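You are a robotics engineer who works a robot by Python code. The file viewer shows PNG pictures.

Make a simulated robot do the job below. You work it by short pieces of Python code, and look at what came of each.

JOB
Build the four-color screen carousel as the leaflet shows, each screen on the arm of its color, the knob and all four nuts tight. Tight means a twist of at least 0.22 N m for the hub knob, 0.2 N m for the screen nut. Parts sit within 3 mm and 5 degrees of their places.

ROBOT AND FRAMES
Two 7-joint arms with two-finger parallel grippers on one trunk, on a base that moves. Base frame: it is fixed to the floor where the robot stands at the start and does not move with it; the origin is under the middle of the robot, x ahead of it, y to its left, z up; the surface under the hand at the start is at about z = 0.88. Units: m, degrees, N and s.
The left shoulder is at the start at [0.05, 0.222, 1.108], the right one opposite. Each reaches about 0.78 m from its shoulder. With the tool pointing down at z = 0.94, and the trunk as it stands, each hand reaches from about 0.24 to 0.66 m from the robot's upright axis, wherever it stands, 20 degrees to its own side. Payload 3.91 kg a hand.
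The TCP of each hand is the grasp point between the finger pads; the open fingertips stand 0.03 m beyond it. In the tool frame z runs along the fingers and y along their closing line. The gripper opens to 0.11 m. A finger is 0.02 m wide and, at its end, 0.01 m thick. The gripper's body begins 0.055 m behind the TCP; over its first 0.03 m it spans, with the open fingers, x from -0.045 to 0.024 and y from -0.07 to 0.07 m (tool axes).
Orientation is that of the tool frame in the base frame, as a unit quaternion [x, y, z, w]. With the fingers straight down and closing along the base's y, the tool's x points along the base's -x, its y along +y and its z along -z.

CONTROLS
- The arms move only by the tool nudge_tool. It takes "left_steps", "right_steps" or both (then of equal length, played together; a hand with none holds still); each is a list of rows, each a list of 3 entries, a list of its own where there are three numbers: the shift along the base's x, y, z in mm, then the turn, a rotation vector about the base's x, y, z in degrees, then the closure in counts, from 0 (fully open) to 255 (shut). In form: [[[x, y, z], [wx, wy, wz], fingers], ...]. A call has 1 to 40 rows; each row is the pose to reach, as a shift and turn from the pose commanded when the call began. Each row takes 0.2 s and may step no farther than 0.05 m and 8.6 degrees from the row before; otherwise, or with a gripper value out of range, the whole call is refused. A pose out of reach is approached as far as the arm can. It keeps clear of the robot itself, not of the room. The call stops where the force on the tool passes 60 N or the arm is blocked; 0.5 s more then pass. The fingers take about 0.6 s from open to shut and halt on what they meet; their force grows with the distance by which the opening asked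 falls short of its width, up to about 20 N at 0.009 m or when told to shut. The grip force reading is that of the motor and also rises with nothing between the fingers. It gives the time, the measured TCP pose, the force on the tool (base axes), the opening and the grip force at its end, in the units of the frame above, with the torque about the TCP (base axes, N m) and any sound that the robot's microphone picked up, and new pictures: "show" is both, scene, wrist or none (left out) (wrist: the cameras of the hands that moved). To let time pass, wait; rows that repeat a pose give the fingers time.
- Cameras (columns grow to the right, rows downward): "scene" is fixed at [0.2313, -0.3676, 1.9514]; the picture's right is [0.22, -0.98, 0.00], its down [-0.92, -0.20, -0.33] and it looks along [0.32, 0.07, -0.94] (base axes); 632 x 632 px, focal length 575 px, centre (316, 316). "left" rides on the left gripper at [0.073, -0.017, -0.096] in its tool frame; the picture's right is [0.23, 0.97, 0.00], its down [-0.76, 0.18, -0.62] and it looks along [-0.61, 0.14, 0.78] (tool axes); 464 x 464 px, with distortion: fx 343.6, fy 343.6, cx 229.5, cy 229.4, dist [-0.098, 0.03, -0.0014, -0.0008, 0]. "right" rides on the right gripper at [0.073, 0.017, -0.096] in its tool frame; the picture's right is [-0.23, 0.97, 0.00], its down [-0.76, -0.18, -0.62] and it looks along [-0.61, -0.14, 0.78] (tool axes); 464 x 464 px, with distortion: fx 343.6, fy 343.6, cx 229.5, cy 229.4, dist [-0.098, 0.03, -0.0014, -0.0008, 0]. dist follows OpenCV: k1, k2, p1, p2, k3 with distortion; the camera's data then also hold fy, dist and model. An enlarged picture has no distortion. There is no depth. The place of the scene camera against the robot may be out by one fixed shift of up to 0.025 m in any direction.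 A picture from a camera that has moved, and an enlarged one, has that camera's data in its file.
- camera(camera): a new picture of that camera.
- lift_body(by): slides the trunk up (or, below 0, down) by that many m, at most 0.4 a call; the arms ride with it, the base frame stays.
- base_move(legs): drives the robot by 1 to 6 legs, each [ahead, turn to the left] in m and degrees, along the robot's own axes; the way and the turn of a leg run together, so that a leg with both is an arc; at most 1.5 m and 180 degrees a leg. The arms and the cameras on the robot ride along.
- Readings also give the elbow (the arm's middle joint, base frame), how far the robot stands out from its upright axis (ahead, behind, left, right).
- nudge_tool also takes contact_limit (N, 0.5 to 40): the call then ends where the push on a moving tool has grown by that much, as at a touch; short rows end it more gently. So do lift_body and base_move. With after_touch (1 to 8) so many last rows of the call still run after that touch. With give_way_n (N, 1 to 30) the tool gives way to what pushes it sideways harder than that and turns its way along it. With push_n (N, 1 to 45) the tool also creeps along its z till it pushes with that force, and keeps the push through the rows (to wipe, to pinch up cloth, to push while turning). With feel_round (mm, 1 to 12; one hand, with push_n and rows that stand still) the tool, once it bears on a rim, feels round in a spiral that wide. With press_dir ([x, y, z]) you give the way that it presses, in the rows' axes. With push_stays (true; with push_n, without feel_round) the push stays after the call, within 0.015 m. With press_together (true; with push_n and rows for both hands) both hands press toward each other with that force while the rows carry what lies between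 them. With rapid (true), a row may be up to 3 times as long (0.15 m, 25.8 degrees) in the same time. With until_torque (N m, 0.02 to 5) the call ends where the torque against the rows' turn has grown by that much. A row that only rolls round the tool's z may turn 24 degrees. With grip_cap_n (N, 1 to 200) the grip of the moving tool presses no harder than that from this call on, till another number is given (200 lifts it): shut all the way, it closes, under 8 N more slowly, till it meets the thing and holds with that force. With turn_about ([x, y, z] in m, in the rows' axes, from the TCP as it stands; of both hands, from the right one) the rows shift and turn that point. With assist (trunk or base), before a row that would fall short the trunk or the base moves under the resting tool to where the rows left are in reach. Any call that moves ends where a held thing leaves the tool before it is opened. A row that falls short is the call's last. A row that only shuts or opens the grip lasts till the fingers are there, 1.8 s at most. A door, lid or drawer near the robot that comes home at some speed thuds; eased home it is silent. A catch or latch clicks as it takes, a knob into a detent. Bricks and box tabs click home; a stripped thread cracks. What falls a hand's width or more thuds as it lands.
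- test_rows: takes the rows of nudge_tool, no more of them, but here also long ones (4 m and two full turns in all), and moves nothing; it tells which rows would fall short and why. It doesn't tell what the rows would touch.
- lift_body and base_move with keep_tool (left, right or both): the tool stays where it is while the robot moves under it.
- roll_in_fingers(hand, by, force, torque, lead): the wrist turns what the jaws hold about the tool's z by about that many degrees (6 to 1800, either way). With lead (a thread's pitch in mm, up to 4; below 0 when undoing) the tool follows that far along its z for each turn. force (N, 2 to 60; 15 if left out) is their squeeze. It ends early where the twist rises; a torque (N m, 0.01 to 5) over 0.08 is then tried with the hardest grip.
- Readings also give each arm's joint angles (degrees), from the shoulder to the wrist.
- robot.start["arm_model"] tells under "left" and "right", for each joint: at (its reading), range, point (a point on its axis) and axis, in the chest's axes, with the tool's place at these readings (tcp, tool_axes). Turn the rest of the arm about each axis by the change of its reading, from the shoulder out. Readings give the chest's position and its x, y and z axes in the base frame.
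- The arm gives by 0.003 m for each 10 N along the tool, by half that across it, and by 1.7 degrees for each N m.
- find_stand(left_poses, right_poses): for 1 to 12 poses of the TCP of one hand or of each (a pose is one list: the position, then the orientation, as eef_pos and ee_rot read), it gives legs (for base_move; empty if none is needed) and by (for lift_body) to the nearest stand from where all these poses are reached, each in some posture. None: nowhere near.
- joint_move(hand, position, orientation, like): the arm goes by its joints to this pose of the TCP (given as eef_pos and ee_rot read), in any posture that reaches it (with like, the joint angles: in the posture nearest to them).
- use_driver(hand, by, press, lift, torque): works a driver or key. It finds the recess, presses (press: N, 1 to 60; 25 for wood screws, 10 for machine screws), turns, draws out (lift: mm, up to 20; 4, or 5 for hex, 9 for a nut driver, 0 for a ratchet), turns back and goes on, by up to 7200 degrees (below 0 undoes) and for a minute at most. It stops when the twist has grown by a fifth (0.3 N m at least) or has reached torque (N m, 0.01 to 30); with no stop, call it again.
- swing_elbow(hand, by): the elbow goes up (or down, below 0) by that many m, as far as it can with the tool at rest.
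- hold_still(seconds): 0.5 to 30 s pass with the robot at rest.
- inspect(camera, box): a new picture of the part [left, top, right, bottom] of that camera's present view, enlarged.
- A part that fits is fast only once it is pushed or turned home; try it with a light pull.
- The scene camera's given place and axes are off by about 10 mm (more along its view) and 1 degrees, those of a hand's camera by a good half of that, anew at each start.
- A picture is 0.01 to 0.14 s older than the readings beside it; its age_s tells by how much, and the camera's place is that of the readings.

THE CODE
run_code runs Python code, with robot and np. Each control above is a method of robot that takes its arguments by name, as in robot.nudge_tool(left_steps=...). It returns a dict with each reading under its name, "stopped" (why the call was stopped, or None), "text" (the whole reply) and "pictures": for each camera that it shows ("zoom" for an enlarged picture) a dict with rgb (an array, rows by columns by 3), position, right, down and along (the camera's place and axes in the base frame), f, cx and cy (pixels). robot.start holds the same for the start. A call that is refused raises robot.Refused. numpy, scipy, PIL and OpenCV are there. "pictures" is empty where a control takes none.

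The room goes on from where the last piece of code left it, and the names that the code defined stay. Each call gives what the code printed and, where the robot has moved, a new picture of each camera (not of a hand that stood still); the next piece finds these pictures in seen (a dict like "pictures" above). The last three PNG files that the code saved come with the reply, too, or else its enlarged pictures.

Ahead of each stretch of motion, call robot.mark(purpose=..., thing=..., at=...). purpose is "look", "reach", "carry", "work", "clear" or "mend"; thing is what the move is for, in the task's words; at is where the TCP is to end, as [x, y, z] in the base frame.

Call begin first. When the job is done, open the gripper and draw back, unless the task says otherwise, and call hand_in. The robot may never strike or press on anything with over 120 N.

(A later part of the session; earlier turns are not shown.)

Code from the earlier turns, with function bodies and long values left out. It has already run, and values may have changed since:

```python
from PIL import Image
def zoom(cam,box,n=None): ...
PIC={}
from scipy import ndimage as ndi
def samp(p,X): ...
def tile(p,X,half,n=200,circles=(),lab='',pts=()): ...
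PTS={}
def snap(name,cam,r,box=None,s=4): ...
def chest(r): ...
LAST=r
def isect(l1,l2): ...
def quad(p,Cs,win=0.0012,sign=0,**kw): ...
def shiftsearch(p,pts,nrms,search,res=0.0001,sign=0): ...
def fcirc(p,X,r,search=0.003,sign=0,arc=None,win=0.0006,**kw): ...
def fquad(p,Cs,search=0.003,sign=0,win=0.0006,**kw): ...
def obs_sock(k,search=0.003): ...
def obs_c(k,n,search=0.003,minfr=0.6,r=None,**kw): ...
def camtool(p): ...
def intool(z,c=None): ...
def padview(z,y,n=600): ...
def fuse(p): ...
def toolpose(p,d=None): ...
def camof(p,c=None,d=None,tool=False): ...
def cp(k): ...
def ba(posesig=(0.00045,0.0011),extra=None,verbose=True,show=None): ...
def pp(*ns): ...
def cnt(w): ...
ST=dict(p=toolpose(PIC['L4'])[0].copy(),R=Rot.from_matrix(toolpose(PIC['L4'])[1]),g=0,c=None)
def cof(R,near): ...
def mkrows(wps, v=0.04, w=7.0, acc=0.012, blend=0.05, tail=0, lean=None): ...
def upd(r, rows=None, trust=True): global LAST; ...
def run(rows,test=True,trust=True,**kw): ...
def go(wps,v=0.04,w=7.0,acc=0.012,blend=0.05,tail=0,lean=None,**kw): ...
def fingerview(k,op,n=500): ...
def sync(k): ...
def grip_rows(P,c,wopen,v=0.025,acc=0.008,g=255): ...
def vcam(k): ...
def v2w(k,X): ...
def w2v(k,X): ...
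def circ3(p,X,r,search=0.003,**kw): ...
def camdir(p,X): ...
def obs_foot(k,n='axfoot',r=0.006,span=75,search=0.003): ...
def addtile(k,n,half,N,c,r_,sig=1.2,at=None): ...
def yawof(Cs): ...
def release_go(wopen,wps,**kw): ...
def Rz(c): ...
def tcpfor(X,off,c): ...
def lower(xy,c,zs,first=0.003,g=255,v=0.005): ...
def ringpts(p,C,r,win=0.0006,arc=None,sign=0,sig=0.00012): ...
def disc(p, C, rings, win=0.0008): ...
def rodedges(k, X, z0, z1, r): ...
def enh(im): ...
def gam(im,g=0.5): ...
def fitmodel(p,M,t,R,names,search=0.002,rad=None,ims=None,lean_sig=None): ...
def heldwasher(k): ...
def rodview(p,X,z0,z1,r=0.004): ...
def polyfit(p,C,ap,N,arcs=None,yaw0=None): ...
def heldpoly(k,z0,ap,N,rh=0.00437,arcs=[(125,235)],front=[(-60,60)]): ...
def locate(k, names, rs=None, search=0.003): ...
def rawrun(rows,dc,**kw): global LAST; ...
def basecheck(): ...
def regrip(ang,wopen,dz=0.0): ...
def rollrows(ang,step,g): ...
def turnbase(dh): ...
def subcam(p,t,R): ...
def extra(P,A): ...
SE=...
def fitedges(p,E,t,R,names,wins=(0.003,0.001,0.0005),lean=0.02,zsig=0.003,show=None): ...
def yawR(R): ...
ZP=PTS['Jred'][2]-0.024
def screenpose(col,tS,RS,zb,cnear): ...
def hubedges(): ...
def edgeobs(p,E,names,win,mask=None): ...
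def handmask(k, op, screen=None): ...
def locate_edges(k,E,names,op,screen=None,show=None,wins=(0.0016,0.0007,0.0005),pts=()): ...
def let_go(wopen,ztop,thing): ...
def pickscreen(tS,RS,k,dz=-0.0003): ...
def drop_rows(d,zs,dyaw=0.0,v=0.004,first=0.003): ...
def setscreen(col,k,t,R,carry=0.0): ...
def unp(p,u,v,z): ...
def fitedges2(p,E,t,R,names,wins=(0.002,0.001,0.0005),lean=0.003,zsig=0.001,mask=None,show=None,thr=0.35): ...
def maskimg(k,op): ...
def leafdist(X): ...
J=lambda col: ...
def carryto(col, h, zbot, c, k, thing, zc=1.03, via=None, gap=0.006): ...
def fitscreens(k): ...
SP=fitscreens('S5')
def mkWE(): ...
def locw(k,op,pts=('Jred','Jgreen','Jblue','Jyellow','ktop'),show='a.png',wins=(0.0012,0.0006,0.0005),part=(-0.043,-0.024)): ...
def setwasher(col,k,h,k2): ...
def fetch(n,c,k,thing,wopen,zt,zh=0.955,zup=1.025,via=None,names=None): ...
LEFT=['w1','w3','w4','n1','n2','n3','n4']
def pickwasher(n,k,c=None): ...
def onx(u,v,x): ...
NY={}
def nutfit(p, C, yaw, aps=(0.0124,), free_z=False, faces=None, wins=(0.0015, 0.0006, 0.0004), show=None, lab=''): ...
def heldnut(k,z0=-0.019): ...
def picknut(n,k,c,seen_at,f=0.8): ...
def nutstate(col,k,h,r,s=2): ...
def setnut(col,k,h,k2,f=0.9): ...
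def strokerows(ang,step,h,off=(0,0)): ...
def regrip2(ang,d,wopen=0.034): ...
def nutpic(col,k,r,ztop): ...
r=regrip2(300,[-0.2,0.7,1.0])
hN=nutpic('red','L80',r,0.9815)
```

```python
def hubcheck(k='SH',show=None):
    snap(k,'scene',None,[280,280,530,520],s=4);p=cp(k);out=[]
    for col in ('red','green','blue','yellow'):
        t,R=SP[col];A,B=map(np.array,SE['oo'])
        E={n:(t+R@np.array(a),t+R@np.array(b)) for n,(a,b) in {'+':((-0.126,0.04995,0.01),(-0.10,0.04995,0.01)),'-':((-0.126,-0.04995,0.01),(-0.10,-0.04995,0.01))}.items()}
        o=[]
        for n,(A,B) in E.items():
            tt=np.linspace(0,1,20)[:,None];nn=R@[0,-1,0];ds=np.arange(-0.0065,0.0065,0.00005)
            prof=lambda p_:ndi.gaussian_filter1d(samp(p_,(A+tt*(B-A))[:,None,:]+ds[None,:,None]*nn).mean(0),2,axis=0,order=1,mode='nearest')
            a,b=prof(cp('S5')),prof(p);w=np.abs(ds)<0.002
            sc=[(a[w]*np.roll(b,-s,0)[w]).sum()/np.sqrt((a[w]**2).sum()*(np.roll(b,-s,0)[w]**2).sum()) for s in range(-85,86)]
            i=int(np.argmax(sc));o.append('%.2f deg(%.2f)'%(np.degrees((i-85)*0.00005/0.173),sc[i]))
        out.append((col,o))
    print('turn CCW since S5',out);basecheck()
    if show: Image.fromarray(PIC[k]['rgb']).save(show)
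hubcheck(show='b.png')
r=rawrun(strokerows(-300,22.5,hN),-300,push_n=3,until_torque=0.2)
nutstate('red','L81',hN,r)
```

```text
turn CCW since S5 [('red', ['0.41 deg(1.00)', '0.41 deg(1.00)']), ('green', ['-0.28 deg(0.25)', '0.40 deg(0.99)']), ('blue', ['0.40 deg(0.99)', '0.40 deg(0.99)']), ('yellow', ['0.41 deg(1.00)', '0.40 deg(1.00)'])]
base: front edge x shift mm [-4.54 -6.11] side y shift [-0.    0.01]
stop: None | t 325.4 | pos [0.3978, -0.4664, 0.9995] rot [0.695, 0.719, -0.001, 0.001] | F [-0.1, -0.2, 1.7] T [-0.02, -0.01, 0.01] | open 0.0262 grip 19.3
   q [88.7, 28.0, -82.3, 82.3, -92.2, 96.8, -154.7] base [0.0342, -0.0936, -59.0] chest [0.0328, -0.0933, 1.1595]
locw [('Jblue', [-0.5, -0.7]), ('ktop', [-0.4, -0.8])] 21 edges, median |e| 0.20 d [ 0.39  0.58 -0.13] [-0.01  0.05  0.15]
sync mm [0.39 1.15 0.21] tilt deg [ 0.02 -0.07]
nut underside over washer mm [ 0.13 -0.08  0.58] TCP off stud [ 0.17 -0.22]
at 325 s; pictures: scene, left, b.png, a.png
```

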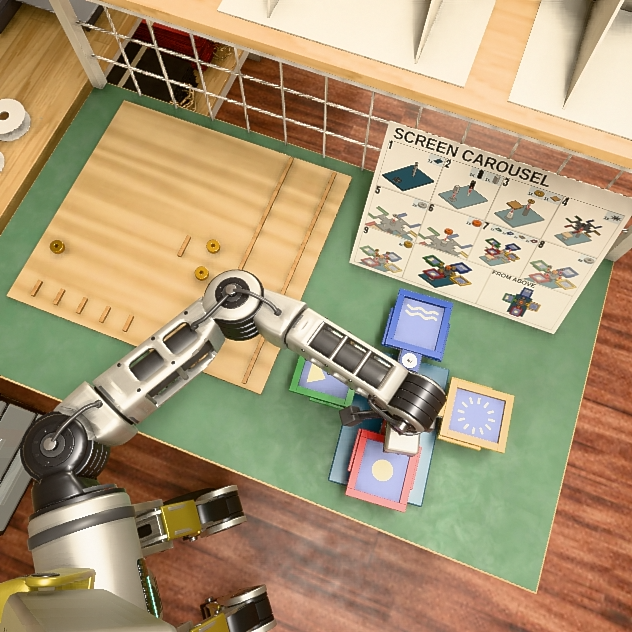

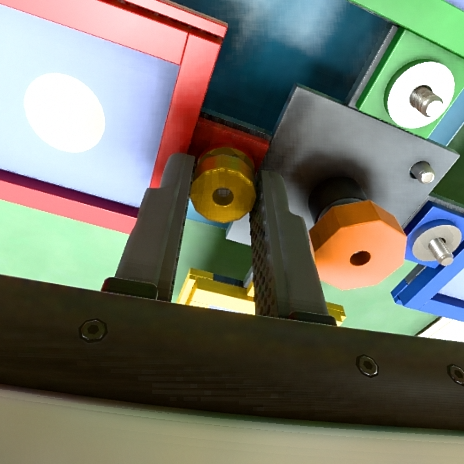

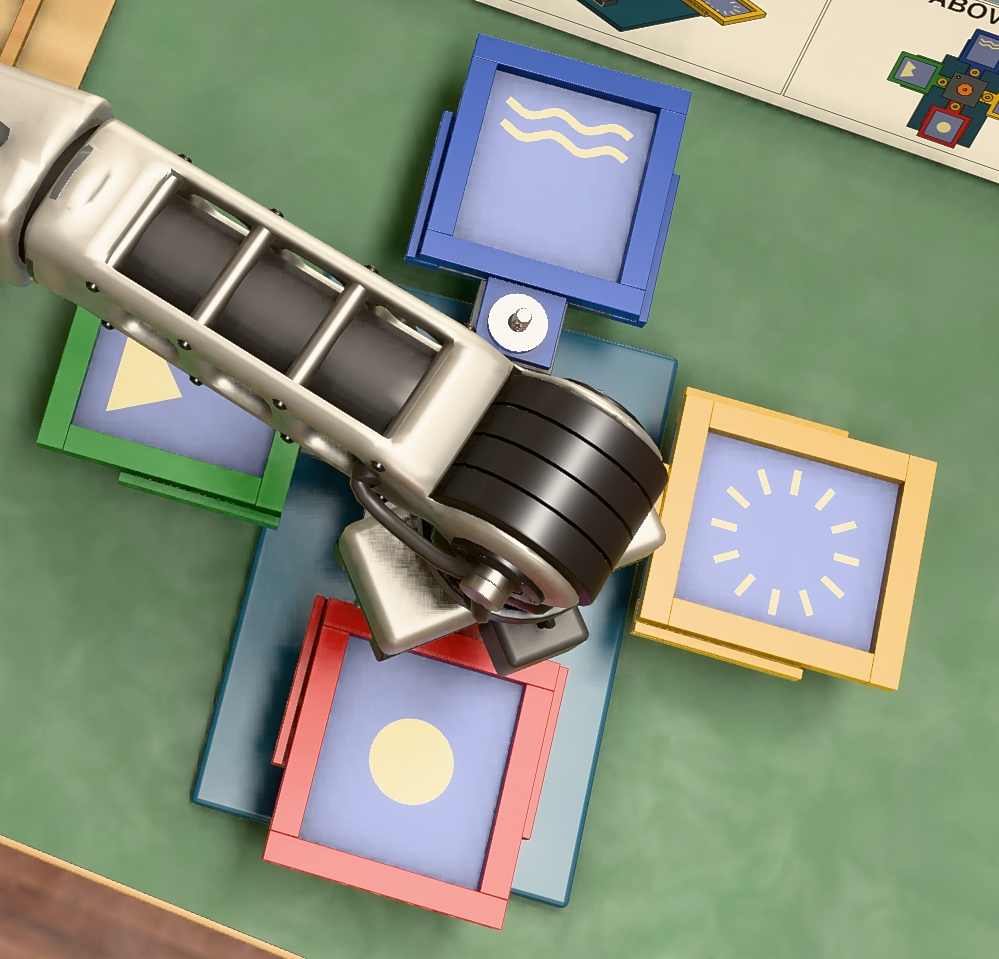

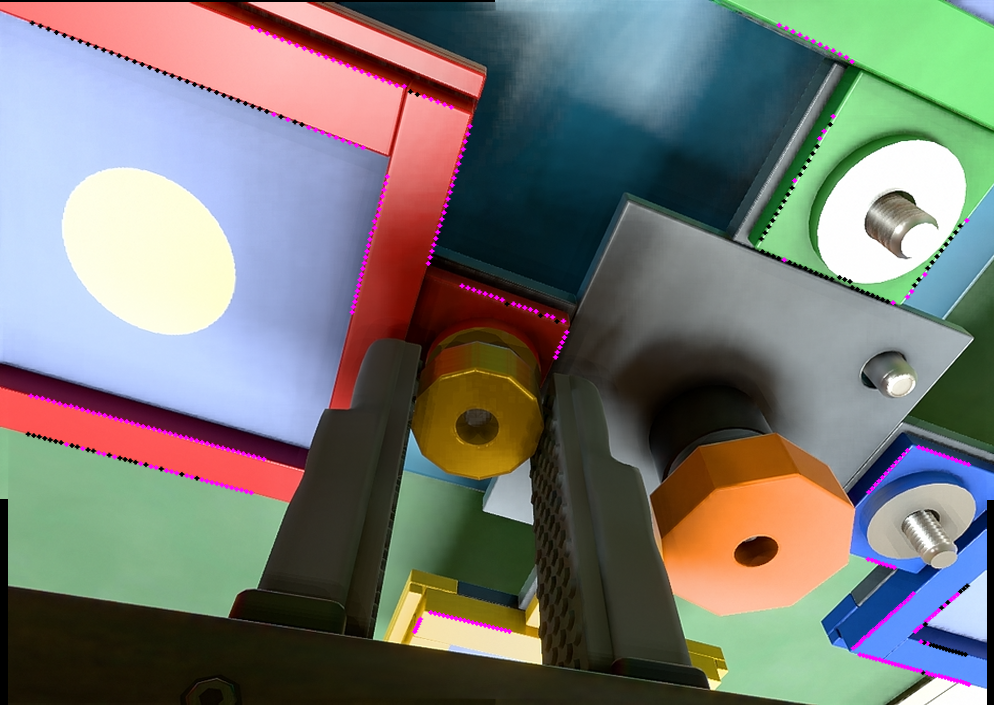

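```python
r=regrip2(300,[-0.1,0.2,1.0])
hN=nutpic('red','L82',r,0.9805)
r=rawrun(strokerows(-300,18,hN),-300,push_n=3,until_torque=0.2)
print(r['stopped'])
r2=robot.hold_still(seconds=0.5) if False else None
nutstate('red','L83',hN,r)
```

```text
stop: None | t 329.2 | pos [0.3985, -0.4648, 0.9983] rot [0.961, 0.278, 0.001, 0.0] | F [0.2, 0.1, 0.9] T [0.06, 0.08, 0.03] | open 0.0252 grip 20.4
   q [84.6, 27.5, -76.7, 82.4, -96.3, 100.1, 145.4] base [0.0342, -0.0936, -59.0] chest [0.0332, -0.0943, 1.1606]
locw [('Jyellow', [-0.1, -0.4]), ('ktop', [0.9, -0.6])] 19 edges, median |e| 0.12 d [-0.06 -0.41  0.03] [-0.04  0.   -0.05]
sync mm [-0.46 -0.17 -0.04] tilt deg [ 0.14 -0.04]
TCP off stud [0.02 0.06] z 0.9983 | hole in hand [ -0.23   0.07 -17.76] r 4.39 0.87 | yaw -1.7 ap 13.04
stop: None | t 333.3 | pos [0.3971, -0.4643, 0.9966] rot [0.695, 0.719, 0.0, -0.001] | F [0.5, -0.9, 3.8] T [0.03, -0.01, 0.04] | open 0.0252 grip 20.0
   q [88.0, 28.1, -82.0, 82.4, -92.7, 96.9, -154.8] base [0.0342, -0.0936, -59.0] chest [0.0331, -0.0942, 1.1606]
None
locw [('Jblue', [-0.4, -0.9]), ('ktop', [-0.5, -0.8])] 21 edges, median |e| 0.20 d [ 1.18 -0.36  0.41] [-0.03  0.05  0.19]
sync mm [ 1.03 -0.32  0.94] tilt deg [-0.06  0.08]
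nut underside over washer mm [-0.    0.22 -0.17] TCP off stud [0.1 0.4]
at 333 s; pictures: scene, a.png
```

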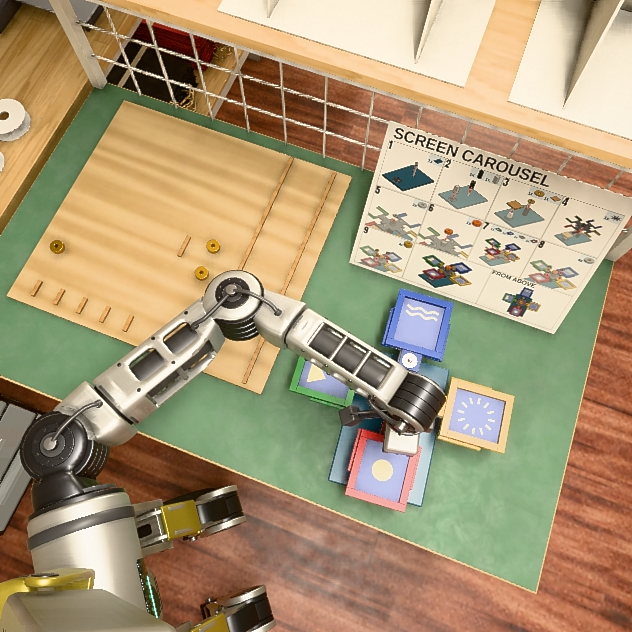

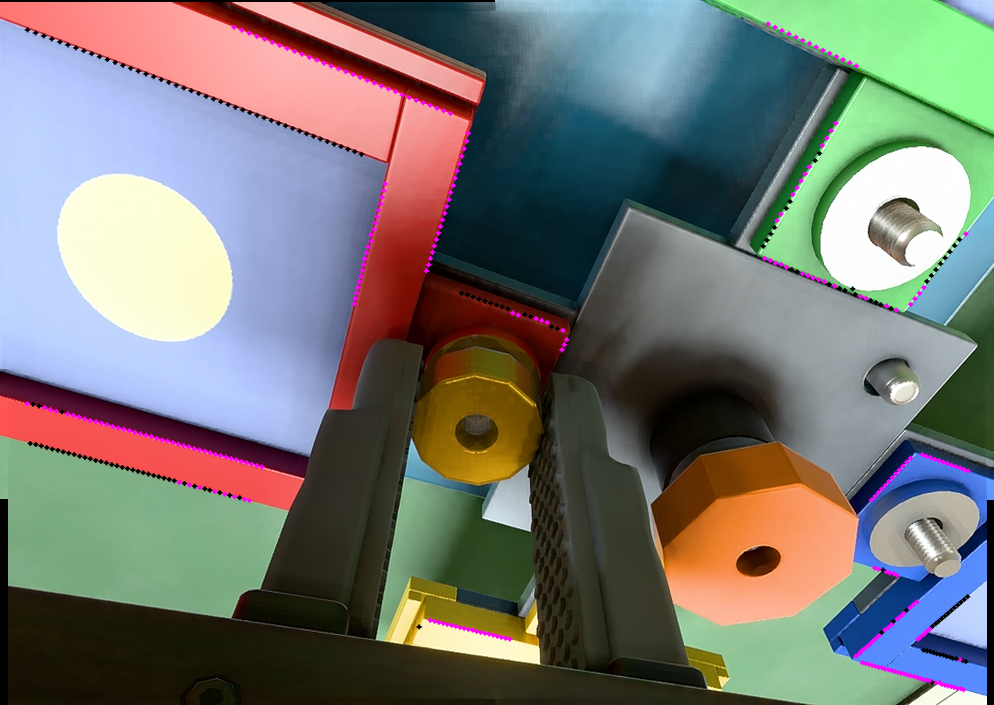

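```python
r=regrip2(300,[-0.1,-0.3,2.0])
hN=nutpic('red','L84',r,0.9796)
r=rawrun(strokerows(-300,14,hN),-300,push_n=3,until_torque=0.22)
print(r['stopped'])
nutstate('red','L85',hN,r)
```

```text
stop: None | t 337.1 | pos [0.398, -0.4658, 0.9978] rot [0.961, 0.277, 0.0, 0.001] | F [0.2, 0.4, -0.6] T [0.01, 0.02, 0.03] | open 0.0249 grip 20.2
   q [83.3, 27.2, -74.7, 82.5, -97.7, 101.2, 145.3] base [0.0342, -0.0936, -59.0] chest [0.0331, -0.0943, 1.1606]
locw [('Jyellow', [-0.0, -0.5]), ('ktop', [-0.3, -0.9])] 17 edges, median |e| 0.08 d [-0.26  0.39 -0.09] [-0.03  0.02  0.01]
sync mm [-0.71  0.28 -0.02] tilt deg [ 0.04 -0.14]
TCP off stud [-0.74 -0.49] z 0.9978 | hole in hand [  0.87   0.09 -18.18] r 4.37 0.85 | yaw -2.2 ap 12.98
stop: stopped in row 15 (left hand): the torque grew by the amount asked; the commanded pose is now the measured one | t 340.6 | pos [0.3989, -0.4652, 0.9965] rot [-0.298, 0.954, 0.0, -0.002] | F [0.5, -0.7, -0.3] T [0.01, 0.04, 0.02] | open 0.0246 grip 19.8
   q [86.1, 28.1, -79.3, 82.6, -94.4, 98.2, -32.0] base [0.0342, -0.0936, -59.0] chest [0.0332, -0.0944, 1.1606]
    ['stopped in row 15 (left hand): the torque grew by the amount asked; the commanded pose is now the measured one']
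stopped in row 15 (left hand): the torque grew by the amount asked; the commanded pose is now the measured one
locw [('Jyellow', [0.5, -0.2])] 17 edges, median |e| 0.08 d [-0.06  0.47 -0.37] [ 0.01 -0.02  0.06]
sync mm [0.09 0.87 0.34] tilt deg [-0.19 -0.09]
nut underside over washer mm [ 0.18  0.07 -1.28] TCP off stud [0.96 0.69]
at 341 s; pictures: scene, left, a.png
```

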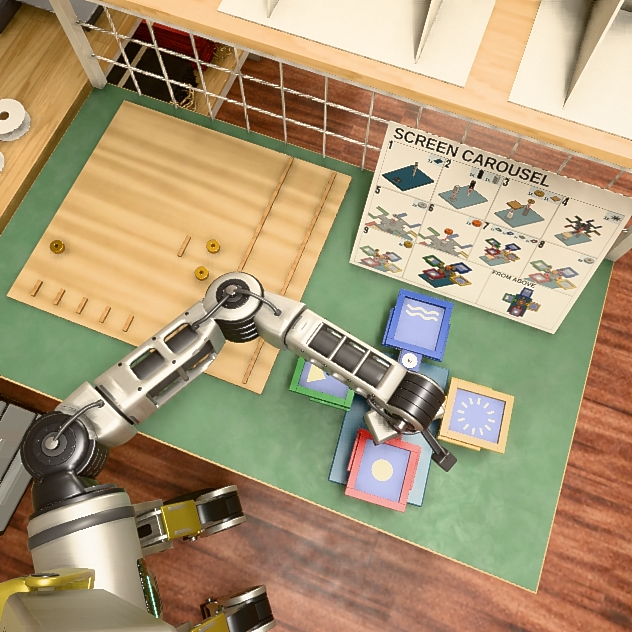

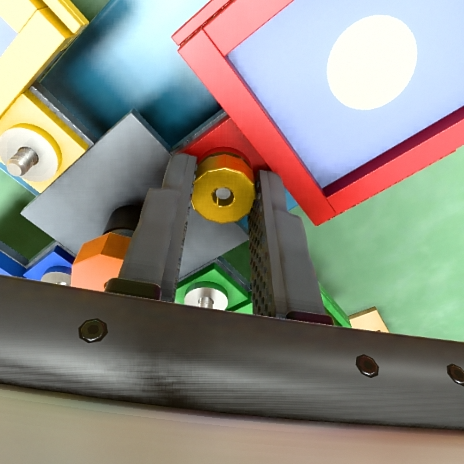

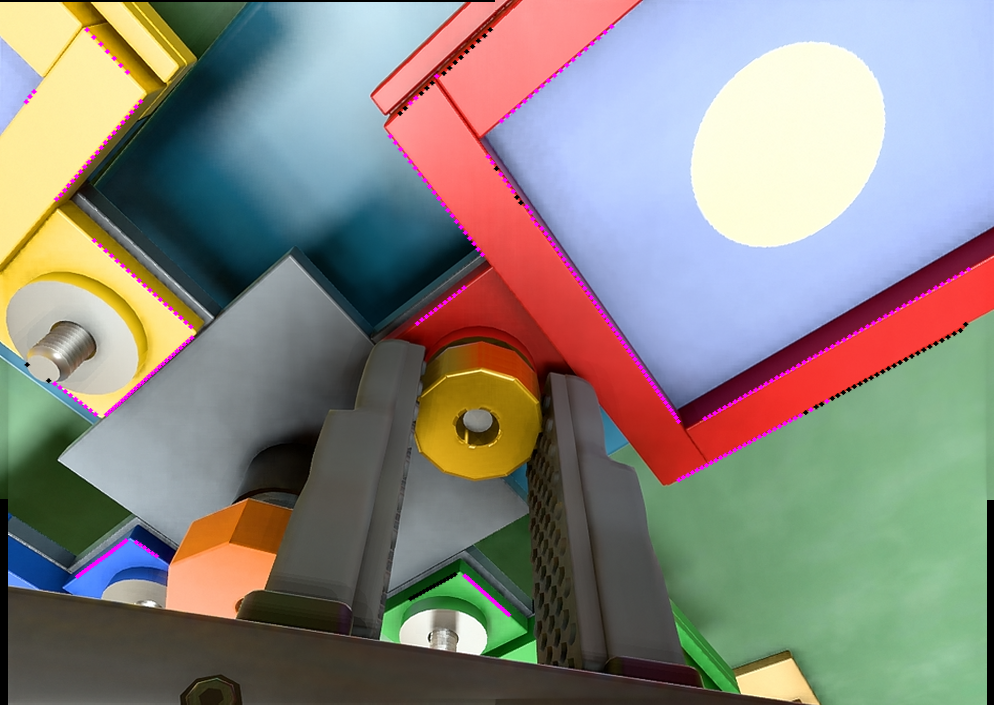

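```python
rows=strokerows(-24,4,hN);rows+=[rows[-1]]
r=rawrun(rows,-24,until_torque=0.36)
print(r['text'])
```

```text
stop: stopped in row 3 (left hand): the torque grew by the amount asked; the commanded pose is now the measured one | t 341.4 | pos [0.3989, -0.4653, 0.9965] rot [-0.284, 0.959, 0.0, -0.003] | F [0.3, -0.6, 0.2] T [-0.03, 0.02, -0.13] | open 0.0245 grip 20.0
   q [86.1, 28.1, -79.3, 82.6, -94.4, 98.2, -33.8] base [0.0342, -0.0936, -59.0] chest [0.0332, -0.0944, 1.1606]
    ['stopped in row 3 (left hand): the torque grew by the amount asked; the commanded pose is now the measured one']
clock: 341.4
left_eef_pos: [0.3989, -0.4653, 0.9965]
left_ee_rot: [-0.284, 0.959, 0.0, -0.003]
left_force: [0.3, -0.6, 0.2]
left_ft_torque: [-0.03, 0.02, -0.13]
left_opening: 0.0245
left_grip_force: 20.0
left_joint angles: [86.1, 28.1, -79.3, 82.6, -94.4, 98.2, -33.8]
left_elbow: [0.4947, -0.1949, 1.146]
right_eef_pos: [-0.0645, -0.5487, 1.2665]
right_ee_rot: [0.495, 0.869, 0.0, -0.001]
right_force: [-0.7, 0.3, -0.3]
right_ft_torque: [0.0, -0.01, -0.03]
right_opening: 0.1102
right_grip_force: 0.1
right_joint angles: [-6.6, 133.2, 34.1, 95.1, -43.3, 104.4, -152.6]
right_elbow: [-0.2922, -0.394, 1.3698]
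left joints allow a turn about the tool's z of: [130.0, -210.0]
trunk travel left (down, up): [-0.403, 0.079]
robot x, y, heading: [0.0342, -0.0936, -59.0]
stands out: [0.563, 0.293, 0.413, 0.505]
chest position: [0.0332, -0.0944, 1.1606]
chest axes: [[0.5102, -0.8601, -0.0001], [0.8601, 0.5102, 0.0], [0.0, -0.0001, 1.0]]
stops so far: 1
stopped in row 3 (left hand): the torque grew by the amount asked; the commanded pose is now the measured one
at 341 s; pictures: scene
```

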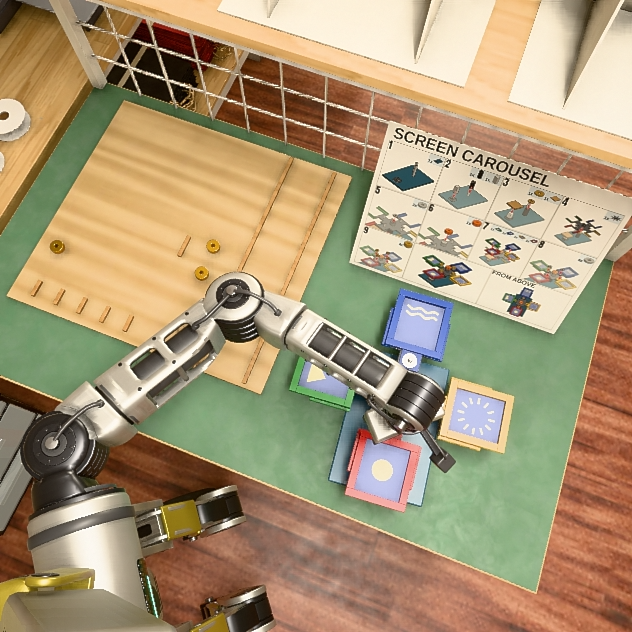

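```python
def basecheck():
    p=cp('SH');p0=cp('S5');out=[]
    b3,b4,b2=PTS['b3'],PTS['b4'],PTS['b2'];ex=(b2-b3)/np.linalg.norm(b2-b3);ey=(b4-b3)/np.linalg.norm(b4-b3)
    for nm,A,B,nn in [('front right x',b3+ey*0.005,b3+ey*0.02,ex),('front left x',b4-ey*0.02,b4-ey*0.005,ex),('near side y',b3+ex*0.01,b3+ex*0.06,ey),('left side y',b4+ex*0.01,b4+ex*0.06,ey),('back x',b2+ey*0.005,b2+ey*0.025,ex)]:
        tt=np.linspace(0,1,20)[:,None];ds=np.arange(-0.007,0.007,0.00005)
        prof=lambda p_:ndi.gaussian_filter1d(samp(p_,(A+tt*(B-A))[:,None,:]+ds[None,:,None]*nn).mean(0),2,axis=0,order=1,mode='nearest')
        a,b=prof(p0),prof(p);w=np.abs(ds)<0.004
        sc=[(a[w]*np.roll(b,-s,0)[w]).sum()/np.sqrt((a[w]**2).sum()*(np.roll(b,-s,0)[w]**2).sum()) for s in range(-55,56)]
        i=int(np.argmax(sc));out.append('%s %.2f(%.2f)'%(nm,(i-55)*0.05,sc[i]))
    print('base mm',out)
hubcheck()
z=zoom('left',[170,125,280,235]);Image.fromarray(z['rgb']).save('a.png')
```

```text
turn CCW since S5 [('red', ['-0.03 deg(1.00)', '-0.03 deg(0.99)']), ('green', ['-0.99 deg(0.08)', '-0.02 deg(0.99)']), ('blue', ['-0.02 deg(1.00)', '-0.03 deg(0.99)']), ('yellow', ['-0.05 deg(1.00)', '-0.05 deg(1.00)'])]
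base mm ['front right x 0.00(1.00)', 'front left x 0.00(1.00)', 'near side y 0.00(1.00)', 'left side y 0.00(0.99)', 'back x 0.00(1.00)']
at 341 s; pictures: a.png
```

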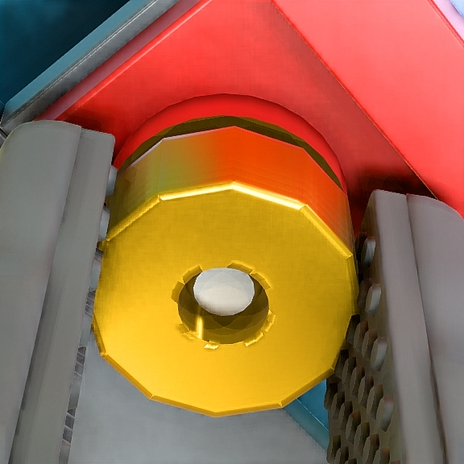

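```python
print(ST['c'])
r=let_go(0.036,1.03,'brass nut')
p=ST['p'];g=cnt(0.038)
r=fetch('n3',-34.9,'L86','brass nut',0.038,0.9202,zh=0.958,via=[((p[0]+0.002,p[1]+0.05,1.05),ST['c']+12,g)])
C,y,fr,t=nutfit(cp('L86'),PTS['n3'],NY['n3']);print(np.round((C-PTS['n3'])*1000,2),y,fr);Image.fromarray(t).save('a.png')
```

```text
-147.00727085666927
   reading-expected mm [0.9 0.3 0.8] deg [-0.05 -0.25  0.11]
stop: None | t 342.8 | pos [0.3998, -0.465, 1.0308] rot [-0.285, 0.959, -0.001, 0.002] | F [0.0, 0.5, 0.0] T [-0.04, 0.01, 0.03] | open 0.0356 grip 0.0
   q [89.5, 27.5, -77.9, 81.7, -92.4, 101.8, -33.7] base [0.0342, -0.0936, -59.0] chest [0.0332, -0.0943, 1.1606]
    ["left joints allow a turn about the tool's z of: [130.0, -200.0]", 'stops so far: 1']
rows 19
   reading-expected mm [0.5 0.6 0.6] deg [-0.08  0.14  0.1 ]
stop: None | t 347.0 | pos [0.6296, -0.0544, 0.9586] rot [0.954, -0.299, -0.001, 0.001] | F [0.0, -0.4, 0.1] T [-0.01, -0.01, 0.0] | open 0.0371 grip 0.0
   q [80.9, 107.0, -85.5, 106.6, -88.5, 85.2, 24.1] base [0.0342, -0.0936, -59.0] chest [0.0324, -0.0934, 1.1593]
    ["left joints allow a turn about the tool's z of: [190.0, -140.0]", 'stops so far: 1']
locate ['n2'] res px 0.2 d [0.45 0.43 0.04] [ 0.01 -0.01  0.01]
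sync mm [-0.13  1.43  0.38] tilt deg [-0.11 -0.08]
over n3 [ 0.17  1.76 57.53]
[-0.52  0.08  0.  ] 29.360780979610038 0.6428571428571429
at 347 s; pictures: scene, left, b.png, a.png
```

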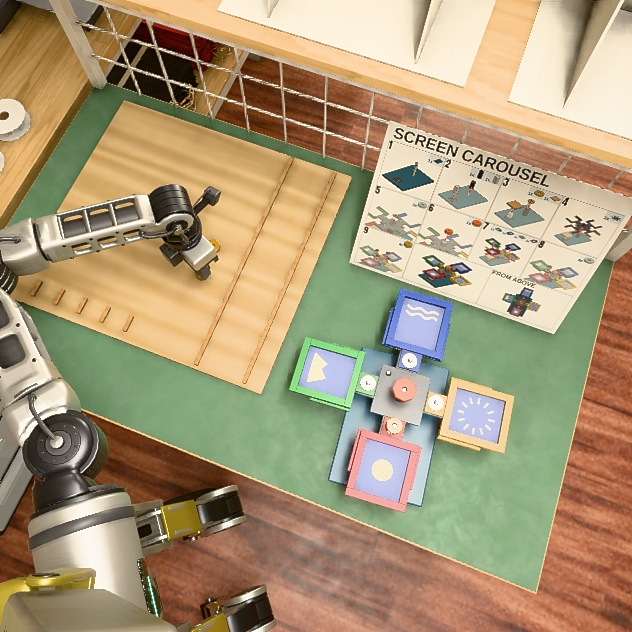

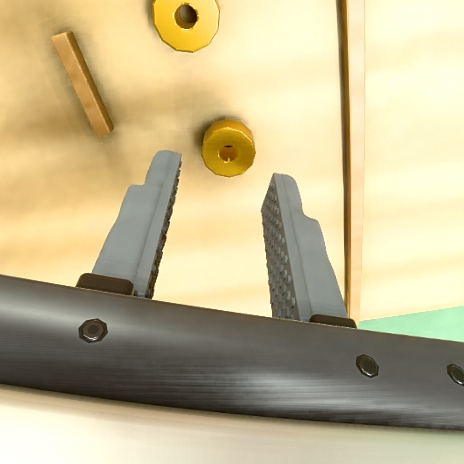

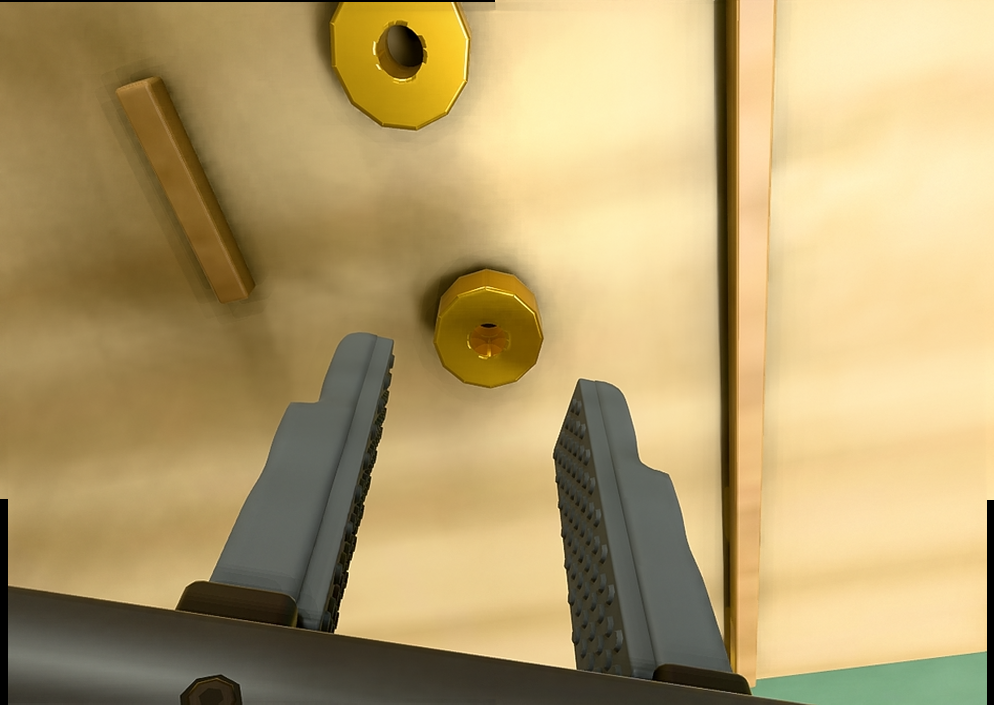

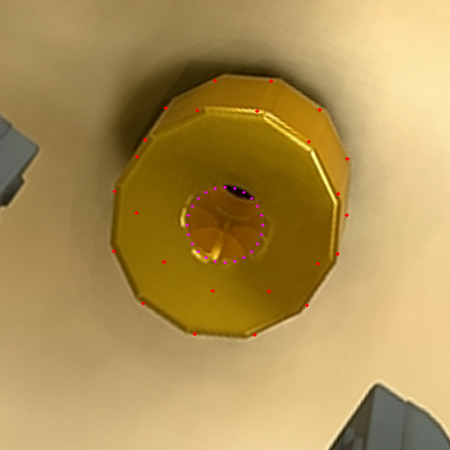

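```python
def heldnut2(k,z):
    q=vcam(k);C,rr,fr,_=fcirc(q,np.array([0,0,z]),0.00437,0.002);C2,y,f2,t=nutfit(q,C,0.0,faces=lambda a:abs(abs(a)-90)>35,wins=(0.0006,0.0004),lab=k)
    print('hole in hand',np.round(C*1000,2),'r %.2f %.2f'%(rr*1000,fr),'| outline',np.round(C2*1000,2),'%.1f %.2f'%(y,f2))
    return (C if fr>0.6 and abs(rr-0.00437)<0.00015 else (C+C2)/2 if np.linalg.norm(C-C2)<0.0007 else C2),tile(q,C,0.02,450,[(C,rr)],k)
def picknut(n,k,c,seen_at,f=0.8):
    T=np.array(seen_at);T[:2]+=(1-f)*(ST['p']-T)[:2]
    r=run(grip_rows([T[0],T[1],0.9202],c,0.038,v=0.018,acc=0.006))
    snap(k,'left',r,[100,60,360,330],s=3);fuse(PIC[k]);sync(k)
    h,t=heldnut2(k,0.9009-ST['p'][2]);Image.fromarray(t).save('c.png');return r,h
r,hN=picknut('n3','L87',-34.9,PTS['n3']+[-0.0002,0,0]);LEFT.remove('n3')
assert 0.0235<r['left_opening']<0.027 and np.hypot(*hN[:2])<0.002
r=carryto('green',hN,hN[2]-0.016,57,'L88','brass nut for the green screen',zc=1.042,gap=0.005)
locw('L88',r['left_opening'],part=(-0.036,-0.018));sync('L88')
h2,t=heldnut2('L88',hN[2]);Image.fromarray(t).save('b.png')
print('nut over stud',(v2w('L88',h2-[0,0,0.016])-J('green'))*1000)
```

```text
reading-expected mm [ 0.2 -1.7 -0.6] deg [-0.11  0.03 -0.01]
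stop: None | t 348.8 | pos [0.6292, -0.0563, 0.9196] rot [0.954, -0.3, 0.0, 0.001] | F [0.9, -0.2, -0.4] T [0.0, 0.0, 0.02] | open 0.0253 grip 20.3
   q [77.8, 105.8, -90.3, 106.1, -90.0, 77.4, 24.7] base [0.0342, -0.0936, -59.0] chest [0.0324, -0.0934, 1.1593]
    ["left joints allow a turn about the tool's z of: [190.0, -140.0]", 'stops so far: 1']
sync mm [-0.63 -0.36 -0.54] tilt deg [-0.06 -0.13]
hole in hand [  0.59   0.08 -18.61] r 4.39 0.87 | outline [  0.93   0.17 -18.61] -0.2 0.63
rows 17
   reading-expected mm [ 0.9 -1.5 -1.5] deg [ 0.19  0.37 -0.03]
stop: None | t 352.6 | pos [0.4637, -0.4125, 1.0142] rot [0.879, 0.477, -0.002, -0.003] | F [-0.4, 0.0, -0.4] T [0.02, 0.0, 0.01] | open 0.0252 grip 20.5
   q [88.1, 41.4, -79.3, 88.8, -91.3, 99.5, 163.6] base [0.0342, -0.0936, -59.0] chest [0.0318, -0.0933, 1.162]
    ["left joints allow a turn about the tool's z of: [330.0, 0.0]", 'stops so far: 1']
locw [('Jblue', [-0.3, -0.6])] 25 edges, median |e| 0.20 d [ 0.76 -0.26  0.8 ] [-0.06 -0.01  0.08]
sync mm [0.09 0.1  0.07] tilt deg [-0.27  0.16]
hole in hand [  0.64   0.07 -18.61] r 4.38 0.88 | outline [  0.84  -0.11 -18.61] -0.5 0.73
nut over stud [ 0.5165 -0.6456  4.1691]
at 353 s; pictures: scene, left, c.png, a.png, b.png
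```

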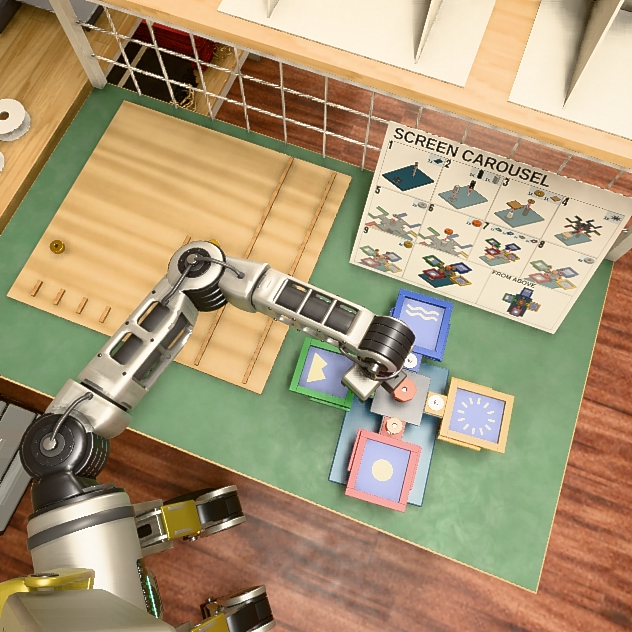

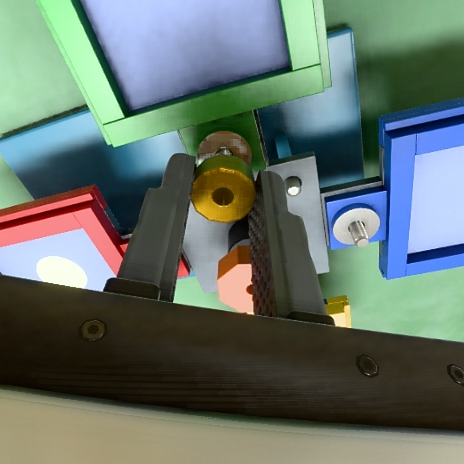

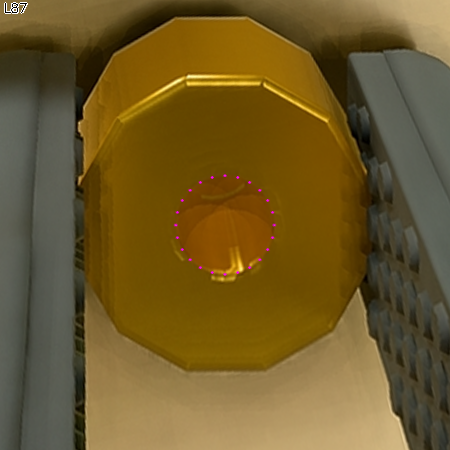

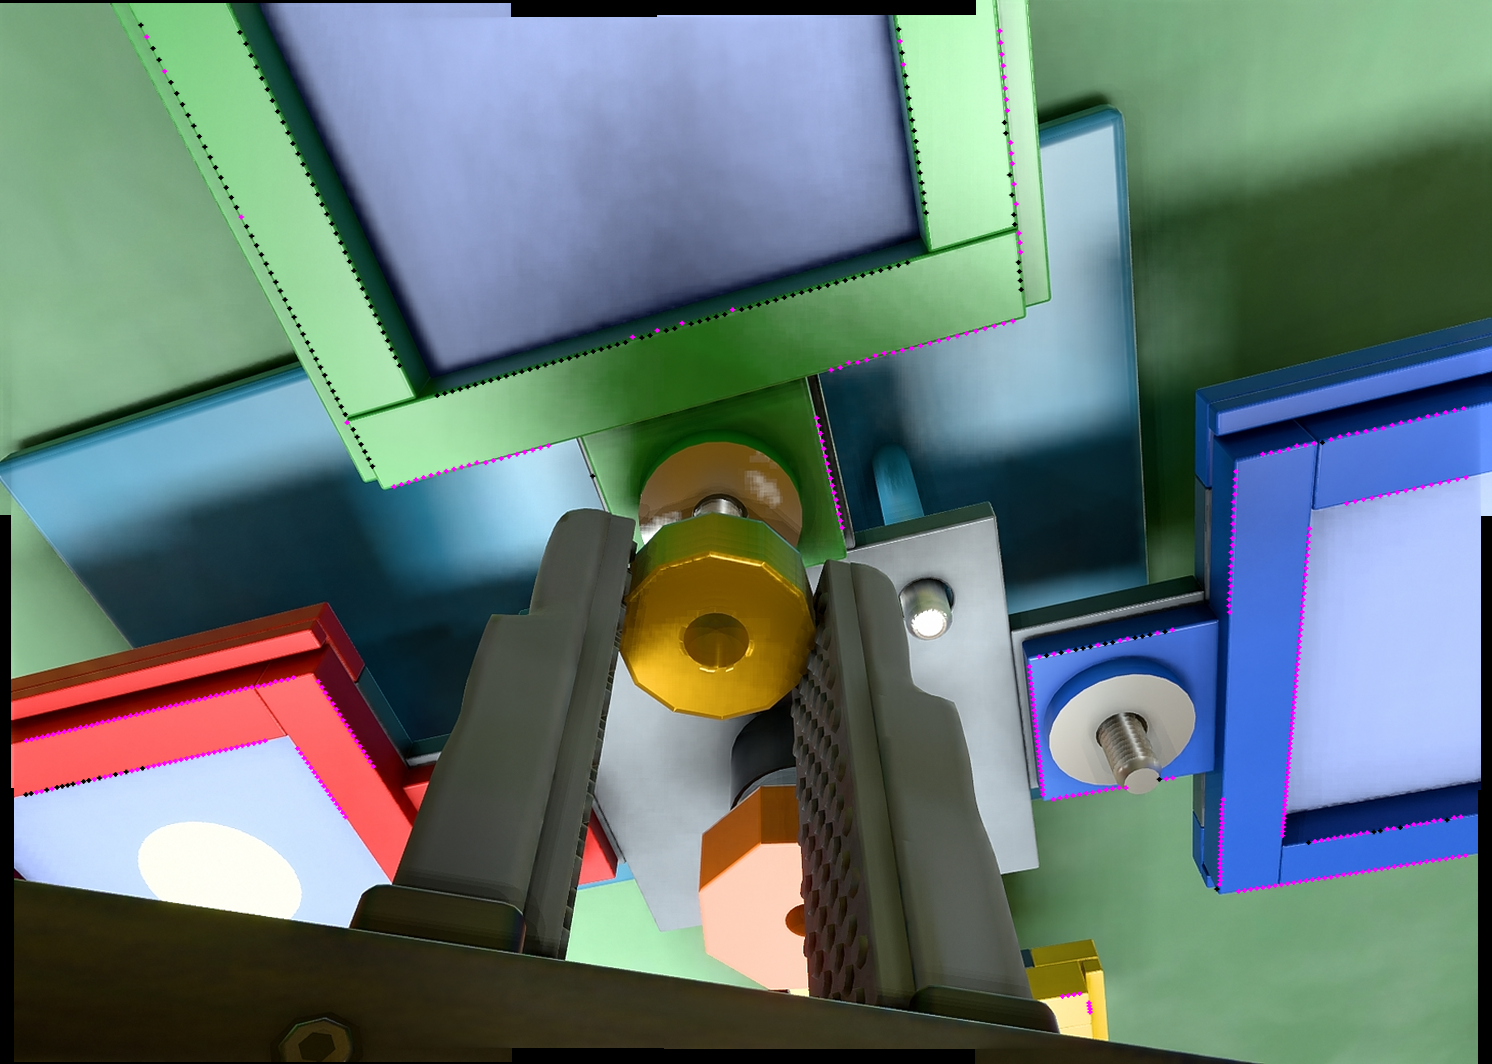

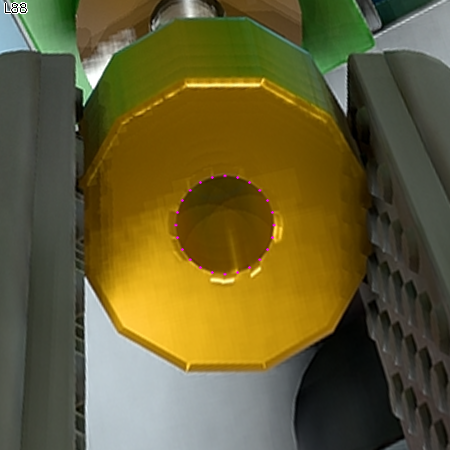

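```python
hN=h2
r=setnut('green','L88',hN,'L89')
```

```text
shift [-0.46  0.58] seat z 0.9986
stop: stopped in row 7 (left hand): the force on the tool changed by as much as was asked; the commanded pose now lies on the row's line, as far along as the tool got | t 354.8 | pos [0.463, -0.4112, 1.0007] rot [0.879, 0.477, -0.001, -0.003] | F [0.6, -0.3, 0.2] T [0.0, -0.05, 0.0] | open 0.0252 grip 20.1
   q [86.8, 41.6, -79.9, 89.4, -92.3, 98.1, 163.8] base [0.0342, -0.0936, -59.0] chest [0.0318, -0.0932, 1.162]
    ["left joints allow a turn about the tool's z of: [330.0, -10.0]", 'stops so far: 1', "stopped in row 7 (left hand): the force on the tool changed by as much as was asked; the commanded pose now lies on the row's line, as far along as the tool got"]
locw [('Jblue', [-0.4, -0.4])] 23 edges, median |e| 0.20 d [0.27 0.06 0.42] [-0.05 -0.05  0.01]
sync mm [-0.14 -0.01  0.81] tilt deg [-0.16  0.21]
nut underside over washer mm [ 0.02 -0.01  2.95] TCP off stud [-0.18 -0.71]
at 355 s; pictures: scene, left, a.png
```

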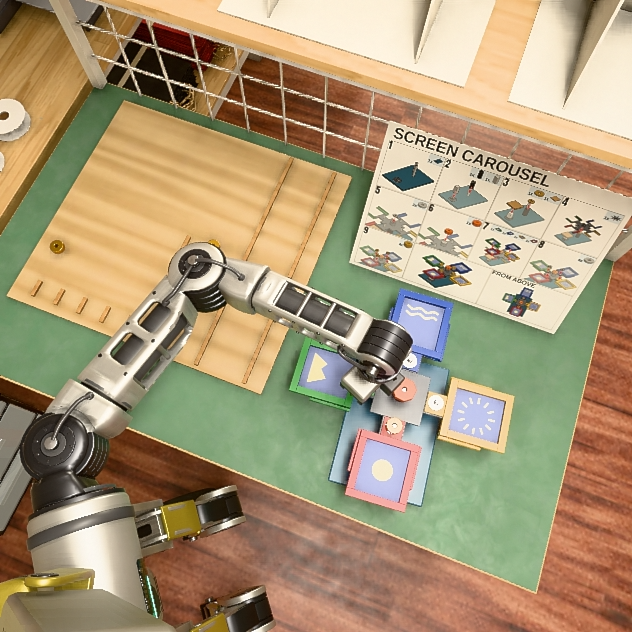

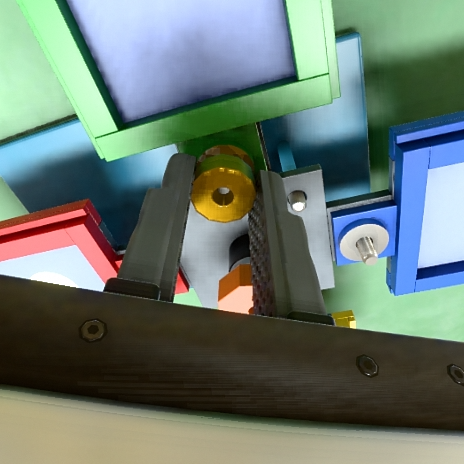

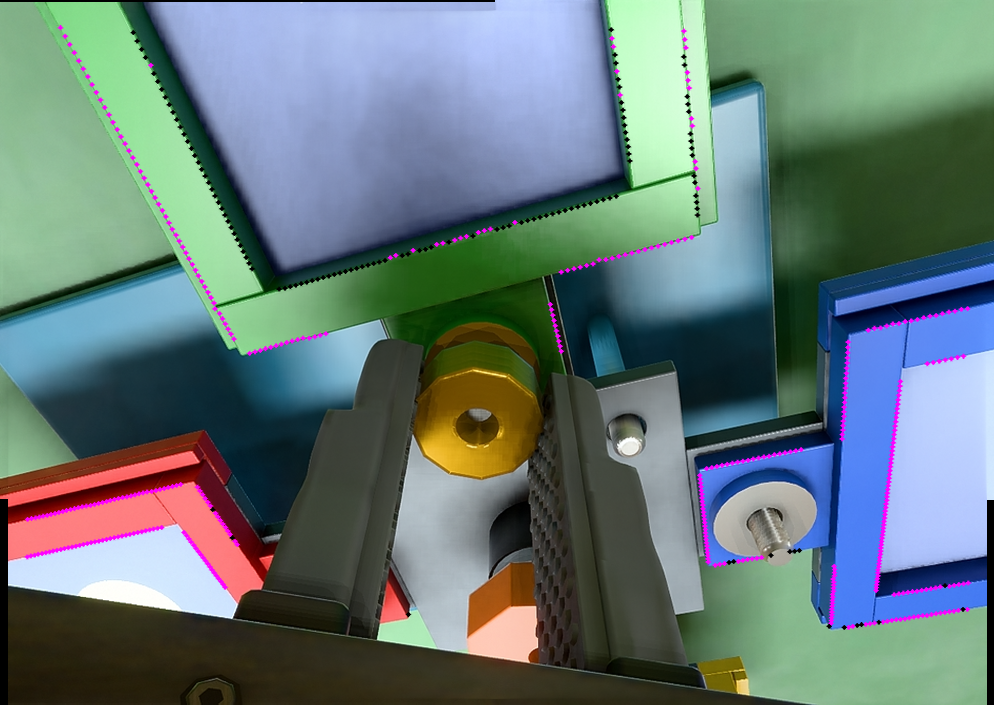

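```python
import itertools
_n=itertools.count(90)
def nk(): return 'L%d'%next(_n)
def cycle(col,h,ztop,ang=330,step=22.5,tq=0.2):
    r=rawrun(strokerows(-ang,step,h),-ang,push_n=3,until_torque=tq)
    nutstate(col,nk(),h,r)
    if r['stopped'] or abs(r['left_ft_torque'][2])>0.12: return r,h,None
    zt=ST['p'][2]+h[2];off=(J(col)-ST['p'])[:2]*1000
    dz=float(np.clip((zt+0.0187-ST['p'][2])*1000+1.6,0.8,3.0))
    r=regrip2(ang,[off[0],off[1],dz])
    h=nutpic(col,nk(),r,zt);print('nut top %.4f'%zt);return r,h,zt
ST['fa']=LAST['left_joint angles'][6]-ST['c']
robot.mark(purpose='work',thing='brass nut on the green screen',at=[float(J('green')[0]),float(J('green')[1]),0.9975])
r,hN,zt=cycle('green',hN,None)
assert zt is not None and np.hypot(*hN[:2])<0.0015
r,hN,zt=cycle('green',hN,zt)
```

```text
stop: None | t 358.7 | pos [0.4629, -0.4118, 1.0003] rot [0.727, 0.687, -0.003, 0.0] | F [1.3, -3.2, 2.1] T [0.03, -0.01, 0.01] | open 0.0245 grip 19.9
   q [86.6, 41.8, -79.9, 89.7, -92.5, 97.6, -166.4] base [0.0342, -0.0936, -59.0] chest [0.0318, -0.0935, 1.162]
locw [] 21 edges, median |e| 0.11 d [ 1.11  0.22 -0.32] [ 0.02 -0.05  0.  ]
sync mm [ 0.42  0.1  -0.24] tilt deg [-0.17 -0.15]
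nut underside over washer mm [ 0.15 -0.65  1.5 ] TCP off stud [ 0.29 -1.19]
stop: None | t 362.9 | pos [0.4625, -0.4102, 1.0007] rot [0.878, 0.479, -0.001, 0.0] | F [1.3, -0.5, -0.7] T [0.01, -0.03, 0.03] | open 0.026 grip 20.5
   q [82.6, 41.2, -73.9, 89.9, -95.6, 101.0, 163.9] base [0.0342, -0.0936, -59.0] chest [0.0328, -0.0941, 1.1622]
locw [('Jblue', [-1.0, -0.0])] 24 edges, median |e| 0.18 d [ 0.64 -0.76  0.56] [-0.06 -0.09 -0.23]
sync mm [ 0.46 -0.01  0.53] tilt deg [ 0.03 -0.07]
TCP off stud [-0.07  0.29] z 1.0012 | hole in hand [ -0.45   0.07 -19.78] r 4.38 0.82 | yaw 6.1 ap 13.04
nut top 0.9814
stop: None | t 366.8 | pos [0.4629, -0.4091, 1.0012] rot [0.726, 0.688, -0.002, 0.001] | F [-0.1, -0.4, 2.5] T [-0.02, 0.01, 0.03] | open 0.026 grip 19.4
   q [85.3, 41.8, -78.1, 89.9, -93.5, 98.6, -166.2] base [0.0342, -0.0936, -59.0] chest [0.0325, -0.094, 1.1622]
locw [('Jred', [0.1, -0.7])] 20 edges, median |e| 0.11 d [ 0.58  0.24 -0.51] [ 0.02 -0.03 -0.05]
sync mm [ 0.33 -1.07 -1.14] tilt deg [-0.01 -0.1 ]
nut underside over washer mm [ 0.09 -0.18  0.33] TCP off stud [0.2  0.33]
stop: None | t 371.4 | pos [0.4633, -0.4117, 0.9984] rot [0.877, 0.48, 0.0, -0.002] | F [1.5, 0.1, 0.3] T [-0.05, -0.08, 0.05] | open 0.0257 grip 19.9
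   q [78.9, 40.2, -69.3, 89.8, -98.6, 103.4, 163.7] base [0.0342, -0.0936, -59.0] chest [0.0331, -0.0944, 1.1655]
locw [('Jblue', [-0.9, -0.1])] 24 edges, median |e| 0.24 d [0.75 0.36 0.65] [-0.06 -0.11 -0.27]
sync mm [-0.58  1.02  0.59] tilt deg [0.06 0.15]
TCP off stud [-0.31 -0.18] z 0.9990 | hole in hand [ -0.08   0.06 -18.71] r 4.39 0.78 | yaw 5.6 ap 13.07
nut top 0.9803
at 371 s; pictures: scene, a.png
```

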